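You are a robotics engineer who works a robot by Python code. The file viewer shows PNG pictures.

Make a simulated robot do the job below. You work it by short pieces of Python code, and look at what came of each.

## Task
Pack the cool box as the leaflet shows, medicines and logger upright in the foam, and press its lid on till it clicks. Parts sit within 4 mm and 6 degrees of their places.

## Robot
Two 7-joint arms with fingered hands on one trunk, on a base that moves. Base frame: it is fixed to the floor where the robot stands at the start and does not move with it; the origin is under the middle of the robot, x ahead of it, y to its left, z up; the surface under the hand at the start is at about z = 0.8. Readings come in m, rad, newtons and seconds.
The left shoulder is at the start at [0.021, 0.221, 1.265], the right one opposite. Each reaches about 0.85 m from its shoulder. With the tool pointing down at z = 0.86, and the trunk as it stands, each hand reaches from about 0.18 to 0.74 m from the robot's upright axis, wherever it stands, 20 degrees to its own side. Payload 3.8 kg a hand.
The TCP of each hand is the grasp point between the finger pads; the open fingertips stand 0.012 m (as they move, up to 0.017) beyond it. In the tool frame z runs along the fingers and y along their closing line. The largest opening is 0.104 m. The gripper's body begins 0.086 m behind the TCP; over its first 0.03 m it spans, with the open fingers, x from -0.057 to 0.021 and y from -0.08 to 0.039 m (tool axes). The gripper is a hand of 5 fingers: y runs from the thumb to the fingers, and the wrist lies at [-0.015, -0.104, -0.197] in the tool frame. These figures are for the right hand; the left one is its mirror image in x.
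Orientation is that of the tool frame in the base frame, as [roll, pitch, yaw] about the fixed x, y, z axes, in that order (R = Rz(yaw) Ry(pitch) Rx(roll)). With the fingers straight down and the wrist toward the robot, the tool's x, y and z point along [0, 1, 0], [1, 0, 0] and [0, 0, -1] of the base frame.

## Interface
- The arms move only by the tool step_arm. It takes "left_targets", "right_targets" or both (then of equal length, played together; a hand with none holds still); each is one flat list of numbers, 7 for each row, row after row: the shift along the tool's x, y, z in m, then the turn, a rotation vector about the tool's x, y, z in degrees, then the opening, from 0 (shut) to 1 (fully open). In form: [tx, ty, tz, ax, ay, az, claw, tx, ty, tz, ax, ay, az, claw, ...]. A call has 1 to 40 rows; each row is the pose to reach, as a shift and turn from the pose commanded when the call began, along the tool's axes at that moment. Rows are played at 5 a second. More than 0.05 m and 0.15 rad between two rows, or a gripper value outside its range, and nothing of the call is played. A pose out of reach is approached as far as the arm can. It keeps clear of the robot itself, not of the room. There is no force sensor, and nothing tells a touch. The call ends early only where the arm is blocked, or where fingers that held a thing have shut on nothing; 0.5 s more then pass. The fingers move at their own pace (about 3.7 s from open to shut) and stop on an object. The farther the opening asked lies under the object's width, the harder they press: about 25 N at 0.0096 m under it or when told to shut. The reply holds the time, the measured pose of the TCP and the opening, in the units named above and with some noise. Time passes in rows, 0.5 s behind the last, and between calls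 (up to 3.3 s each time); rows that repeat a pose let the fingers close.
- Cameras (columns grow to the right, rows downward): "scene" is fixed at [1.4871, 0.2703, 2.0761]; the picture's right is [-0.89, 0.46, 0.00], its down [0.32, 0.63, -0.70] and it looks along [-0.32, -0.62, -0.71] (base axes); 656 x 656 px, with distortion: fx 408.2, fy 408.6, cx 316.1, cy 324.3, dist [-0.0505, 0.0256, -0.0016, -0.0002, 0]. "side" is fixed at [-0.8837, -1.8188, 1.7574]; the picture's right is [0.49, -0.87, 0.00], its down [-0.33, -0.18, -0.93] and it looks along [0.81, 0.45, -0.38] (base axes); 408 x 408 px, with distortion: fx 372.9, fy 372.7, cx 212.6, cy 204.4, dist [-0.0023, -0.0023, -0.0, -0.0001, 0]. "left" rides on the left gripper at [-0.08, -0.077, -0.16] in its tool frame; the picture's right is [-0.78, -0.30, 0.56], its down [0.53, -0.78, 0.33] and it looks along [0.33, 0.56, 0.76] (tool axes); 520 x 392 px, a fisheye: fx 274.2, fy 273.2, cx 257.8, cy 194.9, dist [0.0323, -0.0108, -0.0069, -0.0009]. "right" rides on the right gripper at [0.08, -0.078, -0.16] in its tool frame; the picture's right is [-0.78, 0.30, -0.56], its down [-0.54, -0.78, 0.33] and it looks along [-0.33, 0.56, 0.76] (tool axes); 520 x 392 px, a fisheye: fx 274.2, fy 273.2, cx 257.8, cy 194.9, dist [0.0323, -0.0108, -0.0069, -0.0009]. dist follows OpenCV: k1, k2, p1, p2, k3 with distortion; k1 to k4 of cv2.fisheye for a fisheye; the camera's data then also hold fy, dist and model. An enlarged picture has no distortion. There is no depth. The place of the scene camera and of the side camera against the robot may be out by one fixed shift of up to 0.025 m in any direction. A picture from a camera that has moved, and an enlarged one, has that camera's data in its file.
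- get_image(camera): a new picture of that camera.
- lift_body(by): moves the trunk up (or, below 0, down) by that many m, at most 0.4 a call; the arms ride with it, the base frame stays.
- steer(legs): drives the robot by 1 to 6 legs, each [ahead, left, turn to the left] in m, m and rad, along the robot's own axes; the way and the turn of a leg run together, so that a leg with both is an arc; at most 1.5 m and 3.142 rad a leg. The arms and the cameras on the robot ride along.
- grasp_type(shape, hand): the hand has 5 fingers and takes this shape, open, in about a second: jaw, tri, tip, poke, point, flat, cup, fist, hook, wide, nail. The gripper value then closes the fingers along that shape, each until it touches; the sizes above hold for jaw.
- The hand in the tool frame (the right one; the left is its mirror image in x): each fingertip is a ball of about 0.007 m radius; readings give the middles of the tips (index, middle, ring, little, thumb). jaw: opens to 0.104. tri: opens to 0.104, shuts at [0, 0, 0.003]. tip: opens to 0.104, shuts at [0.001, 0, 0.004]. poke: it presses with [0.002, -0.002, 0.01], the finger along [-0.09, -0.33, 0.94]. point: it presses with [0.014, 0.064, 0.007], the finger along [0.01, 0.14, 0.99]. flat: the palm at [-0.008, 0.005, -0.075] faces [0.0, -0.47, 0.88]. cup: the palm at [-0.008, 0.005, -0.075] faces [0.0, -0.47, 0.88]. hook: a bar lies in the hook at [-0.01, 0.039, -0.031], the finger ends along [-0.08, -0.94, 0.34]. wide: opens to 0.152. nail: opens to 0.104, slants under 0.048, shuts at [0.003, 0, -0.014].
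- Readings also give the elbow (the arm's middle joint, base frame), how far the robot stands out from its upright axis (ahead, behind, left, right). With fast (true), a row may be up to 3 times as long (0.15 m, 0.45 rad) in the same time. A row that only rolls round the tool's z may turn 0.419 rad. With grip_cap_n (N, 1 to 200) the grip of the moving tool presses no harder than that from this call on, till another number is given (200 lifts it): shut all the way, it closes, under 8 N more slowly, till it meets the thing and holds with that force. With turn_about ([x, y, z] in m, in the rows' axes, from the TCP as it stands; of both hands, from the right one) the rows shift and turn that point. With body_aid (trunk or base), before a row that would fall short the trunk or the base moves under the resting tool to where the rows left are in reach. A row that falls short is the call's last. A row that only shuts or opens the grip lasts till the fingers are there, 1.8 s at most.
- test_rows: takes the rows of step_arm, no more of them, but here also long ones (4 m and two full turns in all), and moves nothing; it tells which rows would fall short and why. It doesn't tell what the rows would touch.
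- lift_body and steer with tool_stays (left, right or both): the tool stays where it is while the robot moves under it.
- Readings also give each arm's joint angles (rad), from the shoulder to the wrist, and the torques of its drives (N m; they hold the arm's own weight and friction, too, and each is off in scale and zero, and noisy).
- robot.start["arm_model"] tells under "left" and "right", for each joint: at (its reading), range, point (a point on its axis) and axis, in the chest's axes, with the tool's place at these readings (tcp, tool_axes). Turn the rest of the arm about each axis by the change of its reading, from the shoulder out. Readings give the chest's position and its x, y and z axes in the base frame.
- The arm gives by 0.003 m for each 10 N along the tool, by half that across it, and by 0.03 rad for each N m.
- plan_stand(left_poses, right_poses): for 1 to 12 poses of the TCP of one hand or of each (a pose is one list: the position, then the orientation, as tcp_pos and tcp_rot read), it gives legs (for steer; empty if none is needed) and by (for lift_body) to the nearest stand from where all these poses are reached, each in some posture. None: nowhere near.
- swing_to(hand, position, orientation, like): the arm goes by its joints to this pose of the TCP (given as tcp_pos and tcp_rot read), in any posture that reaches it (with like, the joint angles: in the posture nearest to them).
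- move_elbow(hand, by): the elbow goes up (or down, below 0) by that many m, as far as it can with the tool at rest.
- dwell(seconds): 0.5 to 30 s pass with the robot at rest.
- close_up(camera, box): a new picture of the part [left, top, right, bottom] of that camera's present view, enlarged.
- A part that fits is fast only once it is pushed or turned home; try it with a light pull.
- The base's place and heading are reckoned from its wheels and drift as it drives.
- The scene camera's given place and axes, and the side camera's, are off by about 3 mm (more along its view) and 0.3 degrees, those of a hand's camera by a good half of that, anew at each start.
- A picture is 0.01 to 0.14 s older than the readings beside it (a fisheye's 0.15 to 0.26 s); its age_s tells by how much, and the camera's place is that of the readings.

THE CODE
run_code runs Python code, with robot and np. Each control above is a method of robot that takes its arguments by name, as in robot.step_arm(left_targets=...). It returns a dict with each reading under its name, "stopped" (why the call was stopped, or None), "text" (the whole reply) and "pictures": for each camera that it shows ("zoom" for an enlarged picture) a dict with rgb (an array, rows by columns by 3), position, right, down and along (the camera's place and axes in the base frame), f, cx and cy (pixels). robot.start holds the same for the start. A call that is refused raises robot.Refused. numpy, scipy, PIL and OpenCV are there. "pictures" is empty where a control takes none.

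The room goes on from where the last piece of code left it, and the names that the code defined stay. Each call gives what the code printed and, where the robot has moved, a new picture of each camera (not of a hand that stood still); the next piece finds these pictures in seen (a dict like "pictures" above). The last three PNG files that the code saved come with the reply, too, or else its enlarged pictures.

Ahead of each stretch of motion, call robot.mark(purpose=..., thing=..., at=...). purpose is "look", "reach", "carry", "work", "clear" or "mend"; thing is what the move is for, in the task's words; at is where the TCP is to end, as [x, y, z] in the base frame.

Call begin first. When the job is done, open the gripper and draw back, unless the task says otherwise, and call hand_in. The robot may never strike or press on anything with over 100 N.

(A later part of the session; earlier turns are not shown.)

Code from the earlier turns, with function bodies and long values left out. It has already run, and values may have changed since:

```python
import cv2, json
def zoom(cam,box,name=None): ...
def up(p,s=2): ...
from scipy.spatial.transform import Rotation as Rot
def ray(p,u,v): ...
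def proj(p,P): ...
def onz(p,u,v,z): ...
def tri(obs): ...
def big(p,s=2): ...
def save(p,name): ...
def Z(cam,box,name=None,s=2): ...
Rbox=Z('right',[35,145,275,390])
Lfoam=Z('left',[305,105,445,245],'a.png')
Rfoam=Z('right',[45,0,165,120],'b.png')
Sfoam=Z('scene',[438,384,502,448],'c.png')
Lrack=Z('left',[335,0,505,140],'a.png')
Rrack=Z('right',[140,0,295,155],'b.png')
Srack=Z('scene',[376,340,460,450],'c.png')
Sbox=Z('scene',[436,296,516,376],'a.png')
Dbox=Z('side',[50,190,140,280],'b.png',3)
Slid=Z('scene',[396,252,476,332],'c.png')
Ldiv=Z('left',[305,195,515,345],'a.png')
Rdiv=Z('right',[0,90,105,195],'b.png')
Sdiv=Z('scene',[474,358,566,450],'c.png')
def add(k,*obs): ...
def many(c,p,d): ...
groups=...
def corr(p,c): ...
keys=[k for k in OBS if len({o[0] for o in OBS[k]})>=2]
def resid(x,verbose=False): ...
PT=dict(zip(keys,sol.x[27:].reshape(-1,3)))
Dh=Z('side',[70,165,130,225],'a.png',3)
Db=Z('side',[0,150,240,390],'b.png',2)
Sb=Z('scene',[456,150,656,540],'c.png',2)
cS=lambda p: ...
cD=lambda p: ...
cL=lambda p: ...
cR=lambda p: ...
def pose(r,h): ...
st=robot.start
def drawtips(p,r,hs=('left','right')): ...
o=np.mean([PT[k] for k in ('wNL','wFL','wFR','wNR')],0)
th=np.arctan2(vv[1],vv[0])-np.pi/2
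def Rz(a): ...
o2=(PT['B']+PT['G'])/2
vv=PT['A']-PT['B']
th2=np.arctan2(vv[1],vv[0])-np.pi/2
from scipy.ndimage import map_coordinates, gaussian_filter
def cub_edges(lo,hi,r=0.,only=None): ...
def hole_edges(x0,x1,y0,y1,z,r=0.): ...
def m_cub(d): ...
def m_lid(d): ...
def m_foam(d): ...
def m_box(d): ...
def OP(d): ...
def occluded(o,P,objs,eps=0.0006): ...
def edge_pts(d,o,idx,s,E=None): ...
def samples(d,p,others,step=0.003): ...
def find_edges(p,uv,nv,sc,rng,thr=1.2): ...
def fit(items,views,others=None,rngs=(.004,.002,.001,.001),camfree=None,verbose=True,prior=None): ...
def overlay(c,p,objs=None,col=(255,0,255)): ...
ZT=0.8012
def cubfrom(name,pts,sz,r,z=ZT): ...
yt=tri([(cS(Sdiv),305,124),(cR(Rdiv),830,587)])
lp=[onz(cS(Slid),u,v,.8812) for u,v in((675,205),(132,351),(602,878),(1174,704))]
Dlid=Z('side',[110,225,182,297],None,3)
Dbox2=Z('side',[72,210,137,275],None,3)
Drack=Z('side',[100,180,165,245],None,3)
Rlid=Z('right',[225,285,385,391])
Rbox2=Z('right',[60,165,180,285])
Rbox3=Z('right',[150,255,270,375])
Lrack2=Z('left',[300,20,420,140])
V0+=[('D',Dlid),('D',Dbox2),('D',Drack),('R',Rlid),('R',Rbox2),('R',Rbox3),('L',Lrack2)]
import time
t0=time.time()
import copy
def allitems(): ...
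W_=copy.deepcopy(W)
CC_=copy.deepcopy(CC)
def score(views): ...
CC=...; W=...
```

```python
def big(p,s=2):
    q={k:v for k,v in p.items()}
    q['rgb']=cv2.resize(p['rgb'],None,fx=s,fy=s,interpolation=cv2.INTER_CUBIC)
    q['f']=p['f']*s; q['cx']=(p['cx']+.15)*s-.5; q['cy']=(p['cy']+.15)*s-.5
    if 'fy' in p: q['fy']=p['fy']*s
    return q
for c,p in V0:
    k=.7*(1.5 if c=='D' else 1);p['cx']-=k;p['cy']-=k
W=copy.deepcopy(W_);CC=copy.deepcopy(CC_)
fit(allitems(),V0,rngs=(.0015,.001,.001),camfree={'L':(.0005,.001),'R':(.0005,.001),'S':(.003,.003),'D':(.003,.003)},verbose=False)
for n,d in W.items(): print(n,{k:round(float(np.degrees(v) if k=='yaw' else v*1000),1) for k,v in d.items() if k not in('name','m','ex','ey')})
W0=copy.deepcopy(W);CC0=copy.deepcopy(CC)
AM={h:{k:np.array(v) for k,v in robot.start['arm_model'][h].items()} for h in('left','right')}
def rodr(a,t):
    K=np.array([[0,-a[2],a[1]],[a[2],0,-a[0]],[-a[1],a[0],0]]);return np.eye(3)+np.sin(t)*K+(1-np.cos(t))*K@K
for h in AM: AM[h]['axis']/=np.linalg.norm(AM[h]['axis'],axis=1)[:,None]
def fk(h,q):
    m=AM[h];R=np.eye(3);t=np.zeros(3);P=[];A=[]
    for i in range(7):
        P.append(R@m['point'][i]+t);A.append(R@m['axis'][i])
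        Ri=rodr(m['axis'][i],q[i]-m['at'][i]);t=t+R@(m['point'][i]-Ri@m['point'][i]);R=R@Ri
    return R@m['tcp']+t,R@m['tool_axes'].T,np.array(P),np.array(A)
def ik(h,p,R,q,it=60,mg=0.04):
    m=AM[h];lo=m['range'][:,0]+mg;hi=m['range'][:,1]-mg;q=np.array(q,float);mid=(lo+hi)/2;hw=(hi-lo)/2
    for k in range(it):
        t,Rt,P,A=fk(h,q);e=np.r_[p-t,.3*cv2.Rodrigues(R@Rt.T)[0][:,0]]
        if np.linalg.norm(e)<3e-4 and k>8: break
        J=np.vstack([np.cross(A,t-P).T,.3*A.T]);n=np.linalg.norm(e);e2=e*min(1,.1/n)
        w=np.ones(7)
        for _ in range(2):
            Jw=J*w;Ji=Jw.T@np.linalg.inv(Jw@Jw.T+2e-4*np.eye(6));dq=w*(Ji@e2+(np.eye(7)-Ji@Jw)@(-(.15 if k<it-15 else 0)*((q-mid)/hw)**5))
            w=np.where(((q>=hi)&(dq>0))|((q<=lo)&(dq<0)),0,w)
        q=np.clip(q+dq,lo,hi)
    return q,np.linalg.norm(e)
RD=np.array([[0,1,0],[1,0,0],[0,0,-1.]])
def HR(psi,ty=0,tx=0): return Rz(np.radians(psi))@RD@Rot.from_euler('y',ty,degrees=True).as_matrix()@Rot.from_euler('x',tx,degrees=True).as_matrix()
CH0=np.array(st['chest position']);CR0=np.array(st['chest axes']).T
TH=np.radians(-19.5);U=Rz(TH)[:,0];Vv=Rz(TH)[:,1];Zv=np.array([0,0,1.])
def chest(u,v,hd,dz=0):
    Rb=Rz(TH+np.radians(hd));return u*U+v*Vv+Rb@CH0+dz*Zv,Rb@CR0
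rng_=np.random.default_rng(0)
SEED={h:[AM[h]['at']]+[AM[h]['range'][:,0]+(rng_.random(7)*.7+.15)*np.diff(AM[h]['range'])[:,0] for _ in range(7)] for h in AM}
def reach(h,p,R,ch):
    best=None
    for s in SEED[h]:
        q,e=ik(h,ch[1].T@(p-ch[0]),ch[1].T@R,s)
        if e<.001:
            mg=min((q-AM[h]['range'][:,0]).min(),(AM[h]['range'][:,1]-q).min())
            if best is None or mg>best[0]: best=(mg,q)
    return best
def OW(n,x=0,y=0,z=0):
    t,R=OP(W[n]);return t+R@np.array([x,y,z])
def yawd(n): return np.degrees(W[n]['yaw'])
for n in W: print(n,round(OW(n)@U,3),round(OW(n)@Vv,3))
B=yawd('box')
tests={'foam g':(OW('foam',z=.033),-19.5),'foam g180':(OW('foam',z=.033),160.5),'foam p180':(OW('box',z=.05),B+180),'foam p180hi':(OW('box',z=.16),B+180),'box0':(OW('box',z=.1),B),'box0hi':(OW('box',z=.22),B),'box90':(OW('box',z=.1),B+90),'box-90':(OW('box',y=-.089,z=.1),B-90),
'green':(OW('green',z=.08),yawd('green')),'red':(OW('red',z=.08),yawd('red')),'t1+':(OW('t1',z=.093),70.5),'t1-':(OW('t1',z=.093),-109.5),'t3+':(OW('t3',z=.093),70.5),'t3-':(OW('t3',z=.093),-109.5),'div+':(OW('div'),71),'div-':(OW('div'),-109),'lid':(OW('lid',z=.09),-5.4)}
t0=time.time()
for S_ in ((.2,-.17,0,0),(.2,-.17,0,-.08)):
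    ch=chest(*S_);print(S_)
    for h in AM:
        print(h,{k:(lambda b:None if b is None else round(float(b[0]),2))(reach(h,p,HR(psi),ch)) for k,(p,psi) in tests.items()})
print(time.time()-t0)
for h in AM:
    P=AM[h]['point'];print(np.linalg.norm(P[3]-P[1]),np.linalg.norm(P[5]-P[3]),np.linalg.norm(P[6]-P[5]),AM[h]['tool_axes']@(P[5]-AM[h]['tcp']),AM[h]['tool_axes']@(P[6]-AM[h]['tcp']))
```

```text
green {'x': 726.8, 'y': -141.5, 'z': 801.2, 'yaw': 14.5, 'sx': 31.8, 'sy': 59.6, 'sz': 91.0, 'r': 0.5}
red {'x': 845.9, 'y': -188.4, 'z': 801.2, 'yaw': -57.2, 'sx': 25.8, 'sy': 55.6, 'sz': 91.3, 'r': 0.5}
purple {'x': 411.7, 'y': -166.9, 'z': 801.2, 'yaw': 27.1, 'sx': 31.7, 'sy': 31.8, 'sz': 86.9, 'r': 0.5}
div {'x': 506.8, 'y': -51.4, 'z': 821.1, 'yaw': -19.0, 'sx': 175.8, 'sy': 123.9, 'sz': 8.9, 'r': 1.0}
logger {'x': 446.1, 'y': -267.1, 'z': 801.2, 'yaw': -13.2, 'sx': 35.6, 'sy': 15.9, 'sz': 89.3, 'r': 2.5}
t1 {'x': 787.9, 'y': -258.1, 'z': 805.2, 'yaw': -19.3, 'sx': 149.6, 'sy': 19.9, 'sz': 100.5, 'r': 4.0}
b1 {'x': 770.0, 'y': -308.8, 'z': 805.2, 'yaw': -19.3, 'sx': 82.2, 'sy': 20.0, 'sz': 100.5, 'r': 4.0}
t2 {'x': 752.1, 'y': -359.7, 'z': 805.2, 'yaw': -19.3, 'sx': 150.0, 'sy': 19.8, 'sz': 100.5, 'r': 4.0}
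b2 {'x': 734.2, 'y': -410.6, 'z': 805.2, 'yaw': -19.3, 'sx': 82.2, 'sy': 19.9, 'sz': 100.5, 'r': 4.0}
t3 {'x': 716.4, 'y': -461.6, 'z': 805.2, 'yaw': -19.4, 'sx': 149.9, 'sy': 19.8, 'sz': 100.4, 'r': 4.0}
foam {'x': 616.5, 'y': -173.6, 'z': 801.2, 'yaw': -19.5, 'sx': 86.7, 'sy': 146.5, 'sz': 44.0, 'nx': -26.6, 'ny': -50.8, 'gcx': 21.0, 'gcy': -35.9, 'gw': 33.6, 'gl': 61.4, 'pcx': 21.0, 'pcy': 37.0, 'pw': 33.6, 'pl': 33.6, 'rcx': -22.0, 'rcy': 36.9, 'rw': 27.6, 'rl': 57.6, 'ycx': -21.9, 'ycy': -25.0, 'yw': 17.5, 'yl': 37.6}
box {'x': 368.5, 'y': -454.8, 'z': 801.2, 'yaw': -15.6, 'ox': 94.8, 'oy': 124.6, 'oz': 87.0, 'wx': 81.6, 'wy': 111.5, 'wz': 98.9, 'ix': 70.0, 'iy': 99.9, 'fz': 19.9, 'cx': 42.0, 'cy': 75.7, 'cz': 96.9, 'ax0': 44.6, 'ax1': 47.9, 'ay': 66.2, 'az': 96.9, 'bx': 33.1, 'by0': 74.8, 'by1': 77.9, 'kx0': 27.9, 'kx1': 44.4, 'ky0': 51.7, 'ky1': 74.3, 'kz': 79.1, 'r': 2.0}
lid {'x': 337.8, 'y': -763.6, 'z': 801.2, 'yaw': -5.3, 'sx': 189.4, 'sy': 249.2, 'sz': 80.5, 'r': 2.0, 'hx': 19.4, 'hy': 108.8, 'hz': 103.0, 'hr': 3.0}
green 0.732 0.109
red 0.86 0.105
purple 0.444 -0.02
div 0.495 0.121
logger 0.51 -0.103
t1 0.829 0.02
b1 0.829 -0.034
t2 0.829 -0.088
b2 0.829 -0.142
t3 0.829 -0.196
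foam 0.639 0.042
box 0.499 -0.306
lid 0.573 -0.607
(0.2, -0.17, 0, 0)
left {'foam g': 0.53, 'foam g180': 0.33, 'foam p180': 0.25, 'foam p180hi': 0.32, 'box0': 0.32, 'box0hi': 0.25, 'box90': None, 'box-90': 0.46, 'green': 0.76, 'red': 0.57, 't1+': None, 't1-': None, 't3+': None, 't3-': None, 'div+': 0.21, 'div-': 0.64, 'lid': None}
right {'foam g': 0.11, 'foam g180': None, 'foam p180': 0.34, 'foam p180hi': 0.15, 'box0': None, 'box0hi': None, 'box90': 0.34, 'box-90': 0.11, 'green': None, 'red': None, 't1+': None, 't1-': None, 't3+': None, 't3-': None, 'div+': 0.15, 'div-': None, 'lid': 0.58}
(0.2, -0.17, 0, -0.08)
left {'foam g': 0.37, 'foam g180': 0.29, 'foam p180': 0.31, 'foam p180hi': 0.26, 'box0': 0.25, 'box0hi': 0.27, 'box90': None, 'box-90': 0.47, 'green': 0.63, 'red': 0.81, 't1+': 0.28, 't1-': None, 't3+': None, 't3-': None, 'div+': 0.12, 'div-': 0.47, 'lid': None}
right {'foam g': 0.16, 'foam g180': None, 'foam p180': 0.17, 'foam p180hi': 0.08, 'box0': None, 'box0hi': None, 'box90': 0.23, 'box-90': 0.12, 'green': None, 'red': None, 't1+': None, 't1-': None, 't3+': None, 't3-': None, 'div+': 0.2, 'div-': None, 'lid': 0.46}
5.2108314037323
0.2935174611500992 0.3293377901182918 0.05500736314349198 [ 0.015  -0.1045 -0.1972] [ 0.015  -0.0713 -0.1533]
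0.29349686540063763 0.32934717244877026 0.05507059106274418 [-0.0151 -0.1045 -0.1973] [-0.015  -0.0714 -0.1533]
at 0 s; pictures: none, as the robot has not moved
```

```python
tl={'foam g':(OW('foam',z=.033),-19.5,0),'foam p180':(OW('box',z=.05),B+180,0),'foam p180hi':(OW('box',z=.16),B+180,0),'box0':(OW('box',x=-.021,y=.036,z=.1),B,0),'box0hi':(OW('box',x=-.021,y=.036,z=.22),B,0),'box-90':(OW('box',y=-.089,z=.11),B-90,0),'near':(OW('box',x=-.059,z=.23),B+180,0),
'red':(OW('red',z=.08),yawd('red'),0),'purple':(OW('purple',z=.08),yawd('purple')-180,0),'logger':(OW('logger',z=.08),yawd('logger')-90,0),'t1-':(OW('t1',x=-.008,z=.093),-109.5,0),'b2-':(OW('b2',z=.093),-109.5,0),'b2t':(OW('b2',z=.093),-109.5,12),'div-':(OW('div'),-109,0)}
print(HR(-109.5,12)[:,2]@U)
tr={'lid':(OW('lid',z=.09),-5.4,0),'lidp':(OW('box',z=.18),B,0),'lidhi':(OW('box',z=.26),B,0),'top':(OW('box',z=.14),B,0),'box90':(OW('box',z=.1),B+90,0)}
for S_ in ((.17,-.17,-20,-.08),(.17,-.25,-20,-.08),(.17,-.25,-30,-.12),(.2,-.28,-10,-.1),(.2,-.32,0,-.1),(.16,-.22,-40,-.1),(.16,-.3,-30,-.1)):
    ch=chest(*S_);Rb=Rz(np.radians(S_[2]));print(S_,'knee u',round(S_[0]+(Rb@[.135,.14,0])[0],3))
    for h,T in (('left',tl),('right',tr)):
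        print(' ',h,{k:(lambda b:None if b is None else round(float(b[0]),2))(reach(h,p,HR(psi,ty),ch)) for k,(p,psi,ty) in T.items()})
a=Z('side',[0,225,70,295],None,2);b=Z('scene',[560,325,656,421],None,1);c=Z('left',[350,300,510,391],None,1)
save(a,'a.png');save(b,'b.png')
```

```text
0.20791169081775931
(0.17, -0.17, -20, -0.08) knee u 0.345
  left {'foam g': 0.22, 'foam p180': 0.47, 'foam p180hi': 0.5, 'box0': 0.18, 'box0hi': 0.21, 'box-90': 0.62, 'near': 0.65, 'red': 1.04, 'purple': 0.12, 'logger': 0.08, 't1-': 0.66, 'b2-': 0.78, 'b2t': 1.02, 'div-': 0.38}
  right {'lid': 0.82, 'lidp': 0.13, 'lidhi': 0.17, 'top': 0.15, 'box90': 0.64}
(0.17, -0.25, -20, -0.08) knee u 0.345
  left {'foam g': 0.28, 'foam p180': 0.47, 'foam p180hi': 0.52, 'box0': None, 'box0hi': None, 'box-90': 0.38, 'near': 0.53, 'red': 0.84, 'purple': 0.17, 'logger': 0.09, 't1-': 0.54, 'b2-': 0.72, 'b2t': 0.92, 'div-': 0.52}
  right {'lid': 0.64, 'lidp': 0.23, 'lidhi': 0.26, 'top': 0.24, 'box90': 0.66}
(0.17, -0.25, -30, -0.12) knee u 0.357
  left {'foam g': 0.15, 'foam p180': 0.49, 'foam p180hi': 0.54, 'box0': None, 'box0hi': None, 'box-90': 0.21, 'near': 0.41, 'red': 0.74, 'purple': 0.05, 'logger': None, 't1-': 0.63, 'b2-': 0.74, 'b2t': 0.87, 'div-': 0.5}
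  right {'lid': 0.78, 'lidp': 0.34, 'lidhi': 0.41, 'top': 0.34, 'box90': 0.71}
(0.2, -0.28, -10, -0.1) knee u 0.357
  left {'foam g': 0.29, 'foam p180': 0.43, 'foam p180hi': 0.58, 'box0': None, 'box0hi': None, 'box-90': 0.34, 'near': 0.51, 'red': 0.82, 'purple': 0.19, 'logger': 0.1, 't1-': 0.44, 'b2-': 0.65, 'b2t': 0.91, 'div-': 0.61}
  right {'lid': 0.31, 'lidp': 0.09, 'lidhi': 0.15, 'top': 0.09, 'box90': 0.4}
(0.2, -0.32, 0, -0.1) knee u 0.335
  left {'foam g': 0.47, 'foam p180': 0.43, 'foam p180hi': 0.57, 'box0': None, 'box0hi': None, 'box-90': 0.38, 'near': 0.54, 'red': None, 'purple': 0.36, 'logger': 0.26, 't1-': None, 'b2-': None, 'b2t': 0.79, 'div-': 0.79}
  right {'lid': 0.13, 'lidp': 0.06, 'lidhi': None, 'top': 0.09, 'box90': 0.31}
(0.16, -0.22, -40, -0.1) knee u 0.353
  left {'foam g': 0.11, 'foam p180': 0.56, 'foam p180hi': 0.49, 'box0': None, 'box0hi': None, 'box-90': 0.19, 'near': 0.35, 'red': 0.64, 'purple': None, 'logger': None, 't1-': 0.73, 'b2-': 0.84, 'b2t': 0.99, 'div-': 0.27}
  right {'lid': 0.88, 'lidp': 0.45, 'lidhi': 0.29, 'top': 0.34, 'box90': 0.53}
(0.16, -0.3, -30, -0.1) knee u 0.347
  left {'foam g': 0.3, 'foam p180': 0.5, 'foam p180hi': 0.45, 'box0': None, 'box0hi': None, 'box-90': 0.13, 'near': 0.29, 'red': 0.83, 'purple': 0.19, 'logger': 0.07, 't1-': 0.54, 'b2-': 0.71, 'b2t': 0.76, 'div-': 0.55}
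  right {'lid': 0.74, 'lidp': 0.3, 'lidhi': 0.22, 'top': 0.24, 'box90': 0.55}
at 0 s; pictures: a.png, b.png
```

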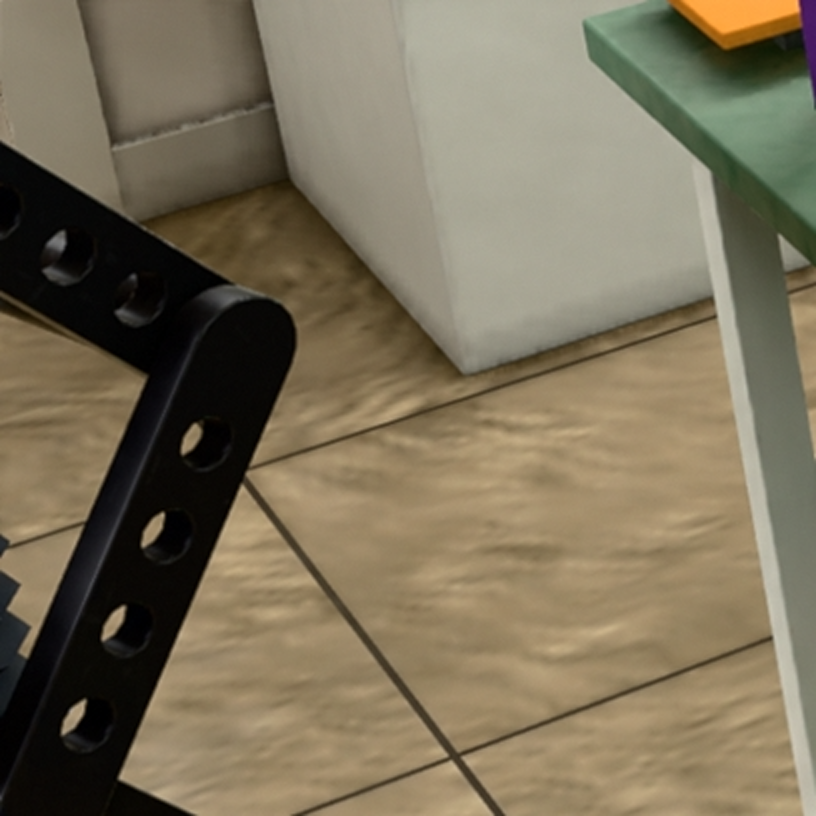

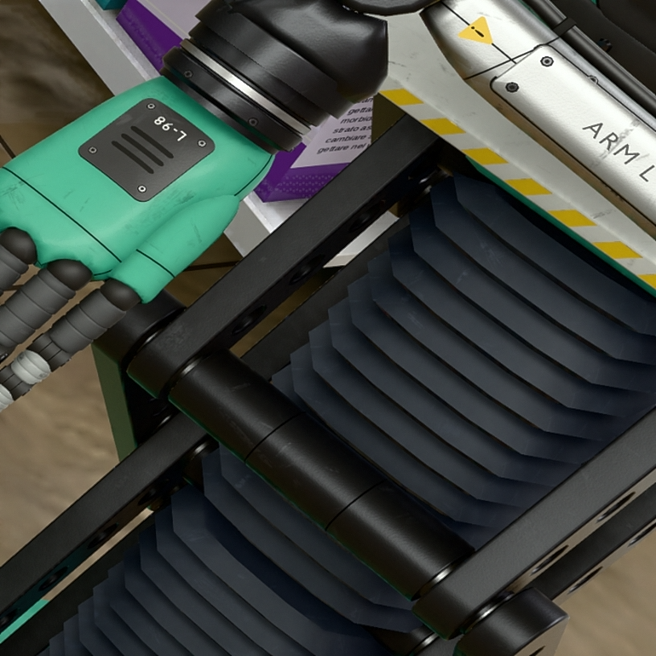

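```python
CMD={h:(pose(st,h)[0],HR(0)) for h in('left','right')};GR={'left':1.,'right':1.}
def torows(h,poses):
    p0,R0=CMD[h];out=[]
    for p,R,g in poses: out+=list(R0.T@(p-p0))+list(Rot.from_matrix(R0.T@R).as_rotvec(degrees=True))+[g]
    return [float(x) for x in out]
def emu(S_,p,R):
    Rb=Rz(TH+np.radians(S_[2]));return Rb.T@(p-S_[0]*U-S_[1]*Vv-S_[3]*Zv),Rb.T@R
def test(h,poses,S_=None):
    if S_: poses=[(*emu(S_,p,R),g) for p,R,g in poses]
    return robot.test_rows(**{h+'_targets':torows(h,poses)})
def pp(p0,a0,p1,a1,h0=.12,h1=.12,ty=0):
    return [(p0+.06*Zv,HR(a0,ty),1),(p0,HR(a0,ty),1),(p0+h0*Zv,HR(a0,ty),1),((p0+p1+(h0+h1)*Zv)/2,HR((a0+a1)/2,ty),1),(p1+h1*Zv,HR(a1,ty),1),(p1,HR(a1,ty),1),(p1+.08*Zv,HR(a1,ty),1)]
SEQ={'foam':pp(OW('foam',z=.033),-19.5,OW('box',z=.053),B-180,.14,.1),
'green':pp(OW('green',z=.08),14.5,OW('box',-.021,.036,.105),B,.12,.1),
'red':pp(OW('red',z=.08),-57,OW('box',.022,-.037,.105),B,.13,.1),
'logger':pp(OW('logger',z=.08),-103,OW('box',.022,.025,.105),B,.13,.1),
'purple':pp(OW('purple',z=.08),-153,OW('box',-.021,-.037,.105),B-90,.13,.1),
't1far':pp(OW('t1',z=.092),-109.5,OW('box',.059,0,.112),B,.12,.11),
't2near':pp(OW('t2',z=.092),-109.5,OW('box',-.059,0,.112),B-180,.12,.11),
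'b1':pp(OW('b1',z=.092),-109.5,OW('box',0,.089,.112),B-90,.12,.11),
'b2':pp(OW('b2',z=.092),-109.5,OW('box',0,-.089,.112),B-90,.12,.11),
'div':pp(OW('div'),-109,OW('box',0,0,.12),B,.12,.05)}
r=test('left',SEQ['foam'],(.17,-.15,-18,-.06));print(r)
for S_ in ((.17,-.15,-18,-.06),):
    for k,s in SEQ.items(): print(k,test('left',s,S_)['text'])
```

```text
{'stopped': None, 'text': 'every row is in reach\nleft fingertips at the last pose, as now bent (base frame): [[0.305, -0.064, 0.992], [0.31, -0.08, 0.991], [0.315, -0.096, 0.995], [0.324, -0.109, 1.014], [0.415, -0.025, 0.993]]', 'every row is in reach': '', 'left fingertips at the last pose, as now bent (base frame)': [[0.305, -0.064, 0.992], [0.31, -0.08, 0.991], [0.315, -0.096, 0.995], [0.324, -0.109, 1.014], [0.415, -0.025, 0.993]], 'pictures': {}}
foam every row is in reach
left fingertips at the last pose, as now bent (base frame): [[0.305, -0.064, 0.992], [0.31, -0.08, 0.991], [0.315, -0.096, 0.995], [0.324, -0.109, 1.014], [0.415, -0.025, 0.993]]
green every row is in reach
left fingertips at the last pose, as now bent (base frame): [[0.384, -0.006, 1.044], [0.378, 0.01, 1.043], [0.373, 0.027, 1.047], [0.364, 0.039, 1.066], [0.273, -0.044, 1.045]]
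red every row is in reach
left fingertips at the last pose, as now bent (base frame): [[0.451, -0.057, 1.044], [0.445, -0.041, 1.043], [0.44, -0.025, 1.047], [0.432, -0.012, 1.066], [0.34, -0.096, 1.045]]
logger left hand would fall short: row 4, 5 (row 4: joint 4 at its end (1 is at the shoulder); short by 0.074 m and 0.628 rad; another posture of the arm reaches the last pose; with body_aid the robot looks for a place from which the rows are in reach)
left fingertips at the last pose, as now bent (base frame): [[0.428, 0.0, 1.044], [0.422, 0.016, 1.043], [0.417, 0.032, 1.047], [0.408, 0.045, 1.066], [0.317, -0.038, 1.045]]
purple every row is in reach
left fingertips at the last pose, as now bent (base frame): [[0.371, -0.146, 1.044], [0.387, -0.14, 1.043], [0.403, -0.135, 1.047], [0.416, -0.126, 1.066], [0.333, -0.035, 1.045]]
t1far every row is in reach
left fingertips at the last pose, as now bent (base frame): [[0.471, -0.009, 1.051], [0.466, 0.007, 1.05], [0.46, 0.023, 1.054], [0.452, 0.036, 1.073], [0.361, -0.047, 1.052]]
t2near every row is in reach
left fingertips at the last pose, as now bent (base frame): [[0.25, -0.086, 1.051], [0.255, -0.102, 1.05], [0.261, -0.118, 1.054], [0.269, -0.131, 1.073], [0.361, -0.047, 1.052]]
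b1 every row is in reach
left fingertips at the last pose, as now bent (base frame): [[0.343, -0.021, 1.051], [0.36, -0.015, 1.05], [0.376, -0.01, 1.054], [0.389, -0.002, 1.073], [0.305, 0.09, 1.052]]
b2 every row is in reach
left fingertips at the last pose, as now bent (base frame): [[0.41, -0.186, 1.051], [0.426, -0.18, 1.05], [0.442, -0.175, 1.054], [0.455, -0.167, 1.073], [0.372, -0.075, 1.052]]
div left hand would fall short: row 4, 5, 6, 7 (row 4: joint 4 at its end (1 is at the shoulder); short by 0.141 m and 0.541 rad; another posture of the arm reaches the last pose; with body_aid the robot looks for a place from which the rows are in reach)
left fingertips at the last pose, as now bent (base frame): [[0.417, -0.031, 1.059], [0.411, -0.015, 1.058], [0.406, 0.001, 1.062], [0.397, 0.014, 1.081], [0.306, -0.07, 1.06]]
at 0 s; pictures: scene, side
```

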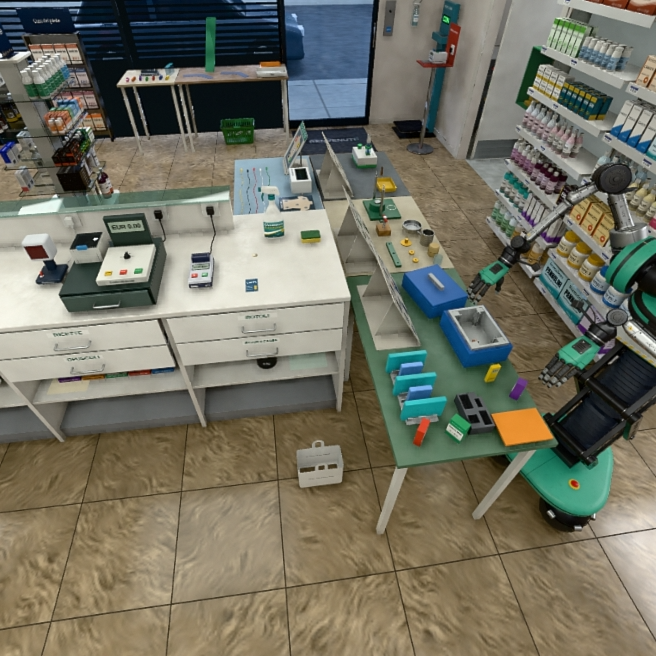

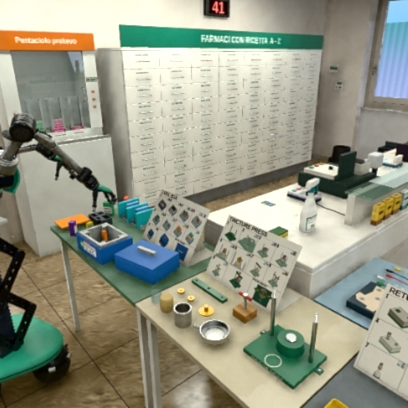

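```python
for i in range(4):
    r=robot.get_image(camera='left');p=r['pictures']['left']
    print([r.get(k) for k in('clock','left_tcp_pos','left_tcp_rot','robot x, y, heading')],p['position'],p['along'])
print(r['text'])
S_=(.17,-.15,-18,-.06)
def uvz(u,v,z): return u*U+v*Vv+z*Zv
for P,psi in ((uvz(.60,-.58,1.02),62),(uvz(.58,-.58,1.03),65)):
    print(test('right',[(P,HR(psi),1)],S_)['text'])
print(tri([(corr(Db,CC['D']),85,350),(corr(Sb,CC['S']),1030,748)]))
for uv in ((586,684),(762,724),(247,778),(197,855)): X=onz(corr(Ldiv,CC['L']),*uv,.1);print(X,np.linalg.norm(X[:2]))
for uv in ((943,1220),(1035,1270)): X=onz(corr(Sb,CC['S']),*uv,.1);print(X,np.linalg.norm(X[:2]))
```

```text
[None, None, None, None] [ 0.4156 -0.1415  1.2802] [ 0.5552  0.3344 -0.7616]
[None, None, None, None] [ 0.4156 -0.1415  1.2802] [ 0.5552  0.3344 -0.7616]
[None, None, None, None] [ 0.4156 -0.1415  1.2802] [ 0.5552  0.3344 -0.7616]
[None, None, None, None] [ 0.4156 -0.1415  1.2802] [ 0.5552  0.3344 -0.7616]
taken
every row is in reach
right fingertips at the last pose, as now bent (base frame): [[0.526, -0.22, 1.078], [0.543, -0.216, 1.077], [0.56, -0.214, 1.081], [0.575, -0.213, 1.1], [0.551, -0.335, 1.079]]
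every row is in reach
right fingertips at the last pose, as now bent (base frame): [[0.504, -0.227, 1.088], [0.521, -0.223, 1.087], [0.537, -0.219, 1.091], [0.552, -0.218, 1.11], [0.535, -0.34, 1.089]]
(array([ 0.1211, -0.124 ,  0.8156]), [4.3, 4.3])
[ 0.2074 -0.1783  0.1   ] 0.2734689129046185
[ 0.1473 -0.2847  0.1   ] 0.32055627537739356
[0.2051 0.1981 0.1   ] 0.28516853800793684
[0.1491 0.2968 0.1   ] 0.33217829211489713
[0.1784 0.1707 0.1   ] 0.24692714606698493
[0.1191 0.2751 0.1   ] 0.2997900562214987
at 0 s; pictures: scene, side
```

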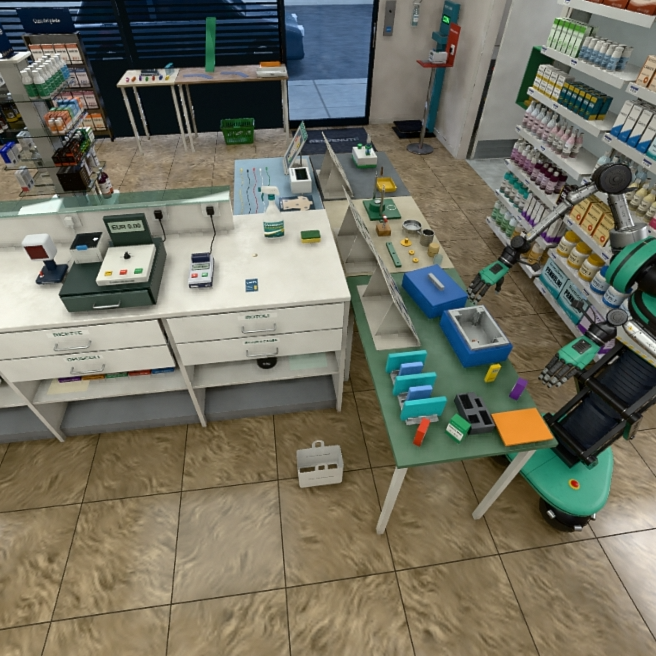

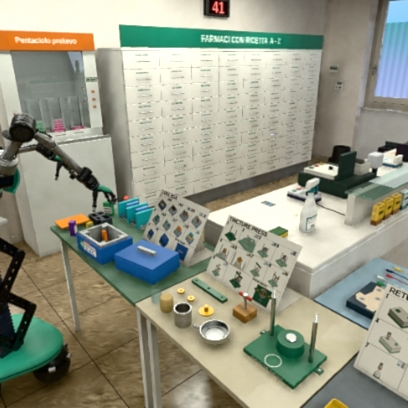

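```python
def show(r,hs=('left',)):
    print('t',r['clock'],'stopped',r['stopped'])
    for h in hs:
        p,R=pose(r,h);print(h,'pos',p,'err mm',((p-CMD[h][0])*1000).round(1),'rot err deg',Rot.from_matrix(R@CMD[h][1].T).as_rotvec(degrees=True).round(2),'w',r[h+'_grip_width'])
        print('  q',r[h+'_joint angles'],'tau',r[h+'_joint torques']);print('  tips',(np.array(r[h+'_fingertips'])*1000).round(1).tolist())
d=uvz(.17,-.15,0);a=np.radians(-37.5);tw=Rz(-a/2)@d*(a/2)/np.sin(a/2);print(d,tw)
robot.mark(purpose='reach',thing='foam',at=OW('foam',z=.034).tolist())
r=robot.steer(legs=[[float(tw[0]),float(tw[1]),float(a)]]);print(r['text']);r_st=r
if not r['stopped']:
    r=robot.lift_body(by=-0.06);print(r['text'])
LAST=r
```

```text
[ 0.1102 -0.1981  0.    ] [ 0.1711 -0.155   0.    ]
clock: 2.6
left_tcp_pos: [0.4626, -0.5426, 1.1176]
left_tcp_rot: [-3.139, -0.001, 0.929]
left_grip_width: 0.1035
left_shape: jaw
left_fingertips: [[-0.0052, 0.058, 0.003], [0.011, 0.0596, 0.0039], [0.0281, 0.0602, -0.0001], [0.0428, 0.0568, -0.0192], [0.0004, -0.0591, 0.0018]]
left_joint angles: [1.517, 0.25, -1.333, 1.686, 0.866, -1.658, 1.316]
left_joint torques: [18.12, 0.65, 6.97, 0.47, -0.67, 0.2, 0.07]
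left_elbow: [0.5113, -0.1701, 1.2466]
right_tcp_pos: [0.126, -0.7939, 1.0525]
right_tcp_rot: [3.141, 0.0, 0.929]
right_grip_width: 0.1033
right_shape: jaw
right_fingertips: [[0.0056, 0.0581, 0.0027], [-0.0105, 0.0588, 0.0038], [-0.029, 0.0585, 0.0001], [-0.0435, 0.0565, -0.0188], [-0.0008, -0.0589, 0.0018]]
right_joint angles: [-0.047, 2.559, -0.707, 2.112, 0.749, 0.18, 1.525]
right_joint torques: [6.37, 9.09, 3.24, -4.6, 0.19, 0.11, 0.1]
right_elbow: [-0.0864, -0.5531, 1.4943]
trunk travel left (down, up): [-0.337, 0.119]
robot x, y, heading: [0.1044, -0.1983, -0.643]
stands out: [0.57, 0.352, 0.344, 0.528]
chest position: [0.0902, -0.1865, 1.2666]
chest axes: [[0.8008, -0.5977, -0.0396], [0.5982, 0.8014, 0.0012], [0.031, -0.0246, 0.9992]]
clock: 3.9
left_tcp_pos: [0.4635, -0.5412, 1.0596]
left_tcp_rot: [-3.138, 0.001, 0.93]
left_grip_width: 0.1035
left_shape: jaw
left_fingertips: [[-0.0052, 0.058, 0.003], [0.011, 0.0596, 0.0039], [0.0281, 0.0602, -0.0001], [0.0428, 0.0568, -0.0192], [0.0004, -0.0591, 0.0018]]
left_joint angles: [1.203, 0.094, -0.962, 1.735, 0.464, -1.911, 1.058]
left_joint torques: [16.65, -0.1, 4.55, 2.42, -0.77, 0.53, 0.17]
left_elbow: [0.4853, -0.201, 1.0898]
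right_tcp_pos: [0.1272, -0.7916, 0.9945]
right_tcp_rot: [3.14, 0.002, 0.929]
right_grip_width: 0.1033
right_shape: jaw
right_fingertips: [[0.0056, 0.0581, 0.0027], [-0.0105, 0.0588, 0.0038], [-0.029, 0.0585, 0.0001], [-0.0435, 0.0565, -0.0188], [-0.0008, -0.0589, 0.0018]]
right_joint angles: [0.058, 2.566, -0.75, 2.149, 0.7, 0.182, 1.546]
right_joint torques: [5.58, 8.87, 2.89, -4.53, 0.16, 0.02, 0.01]
right_elbow: [-0.0841, -0.5526, 1.4356]
trunk travel left (down, up): [-0.277, 0.179]
robot x, y, heading: [0.1045, -0.198, -0.643]
stands out: [0.569, 0.352, 0.344, 0.527]
chest position: [0.1014, -0.1947, 1.2054]
chest axes: [[0.7986, -0.5957, -0.0859], [0.5979, 0.8016, -0.0001], [0.0689, -0.0513, 0.9963]]
at 4 s; pictures: scene, right, left, side
```

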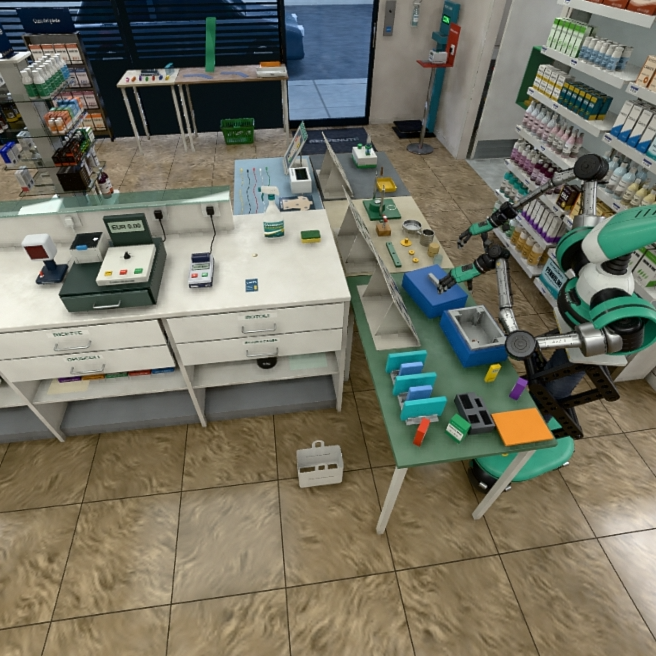

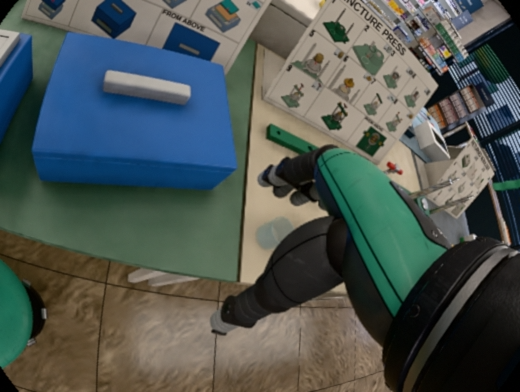

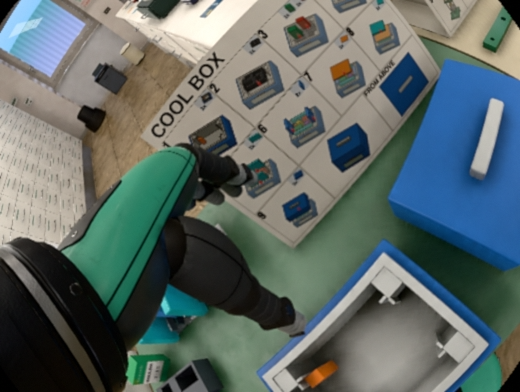

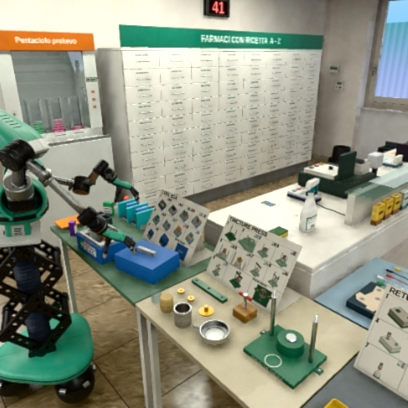

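```python
CN={'left':'L','right':'R','scene':'S','side':'D'}
def full(cam): return robot.get_image(camera=cam)['pictures'][cam]
def zat(cam,P,half,s=None,fp=None):
    fp=fp or full(cam);c=CN[cam];uv=proj(corr(fp,CC[c]),P)[0];H,Wd=fp['rgb'].shape[:2]
    u=float(np.clip(uv[0],half,Wd-half));v=float(np.clip(uv[1],half,H-half))
    return (c,Z(cam,[int(u-half),int(v-half),int(u+half),int(v+half)],None,s or (3 if cam=='side' else 2)))
def camR(p): 
    M=np.stack([p['right'],p['down'],p['along']],1);u,_,vt=np.linalg.svd(M);return u@vt
HE=[]
def log_he(c,p): 
    q=corr(p,CC[c]);HE.append((c,np.array(p['position']),camR(p),q['position'],camR(q),STAND))
STAND=0
log_he('L',Lfoam);log_he('R',Rfoam);STAND=1
MNT={c:np.r_[camR(p).T@CC0[c][:3],camR(p).T@CC0[c][3:]] for c,p in(('L',Lfoam),('R',Rfoam))}
DR=np.zeros(6);PIV=np.array([.45,-.35,.9])
def r2w(p,R,D=None):
    D=DR if D is None else D;Q=Rot.from_rotvec(D[3:]).as_matrix();return PIV+D[:3]+Q@(p-PIV),Q@R
def w2r(p,R):
    Q=Rot.from_rotvec(DR[3:]).as_matrix();return PIV+Q.T@(p-PIV-DR[:3]),Q.T@R
def predcam(c,p):
    R=camR(p);P,R2=r2w(np.array(p['position'])+R@MNT[c][:3],R@Rot.from_rotvec(MNT[c][3:]).as_matrix())
    CC[c]=np.r_[P-p['position'],Rot.from_matrix(R2@R.T).as_rotvec()]
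a=Z('left',[225,5,345,125]);b=Z('left',[275,10,415,150])
save(np.hstack([a['rgb'],b['rgb']]),'a.png')
fl=full('left');fr=full('right');predcam('L',fl);predcam('R',fr);print(CC)
VL=[('L',Z('left',[250,250,390,390])),('L',Z('left',[350,235,500,385])),('L',Z('left',[380,80,519,220]))];VR=[('R',Z('right',[20,30,170,190])),('R',Z('right',[110,50,250,190]))]
fit([(W['box'],[]),(W['lid'],[])],VL,rngs=(.012,.008,.004,.002,.001,.001),camfree={'L':(.01,.01)})
fit([(W['box'],[]),(W['lid'],[])],VR,rngs=(.012,.008,.004,.002,.001,.001),camfree={'R':(.01,.01)})
save(np.hstack([overlay(*VL[1]),overlay(*VR[0])]),'b.png')
```

```text
{'L': array([ 0.0005, -0.0006, -0.003 ,  0.0045, -0.0029,  0.0009]), 'R': array([-0.0006,  0.0005,  0.0032,  0.0007,  0.    , -0.    ]), 'S': array([-0.0012,  0.0072,  0.012 ,  0.0001,  0.0005,  0.0019]), 'D': array([-0.0021,  0.0079,  0.0171,  0.    , -0.0007, -0.0005])}
box  | L:651/0.12 L:870/0.14 L:14/0.33
lid  | L:103/0.20 L:262/0.18
L [ 0.0006 -0.0021 -0.0034  0.0052  0.0014 -0.0046]
box  | R:81/0.08
lid  | R:257/0.11 R:245/0.11
R [-0.0032 -0.0016  0.0004  0.003  -0.001  -0.0082]
at 4 s; pictures: none, as the robot has not moved
```

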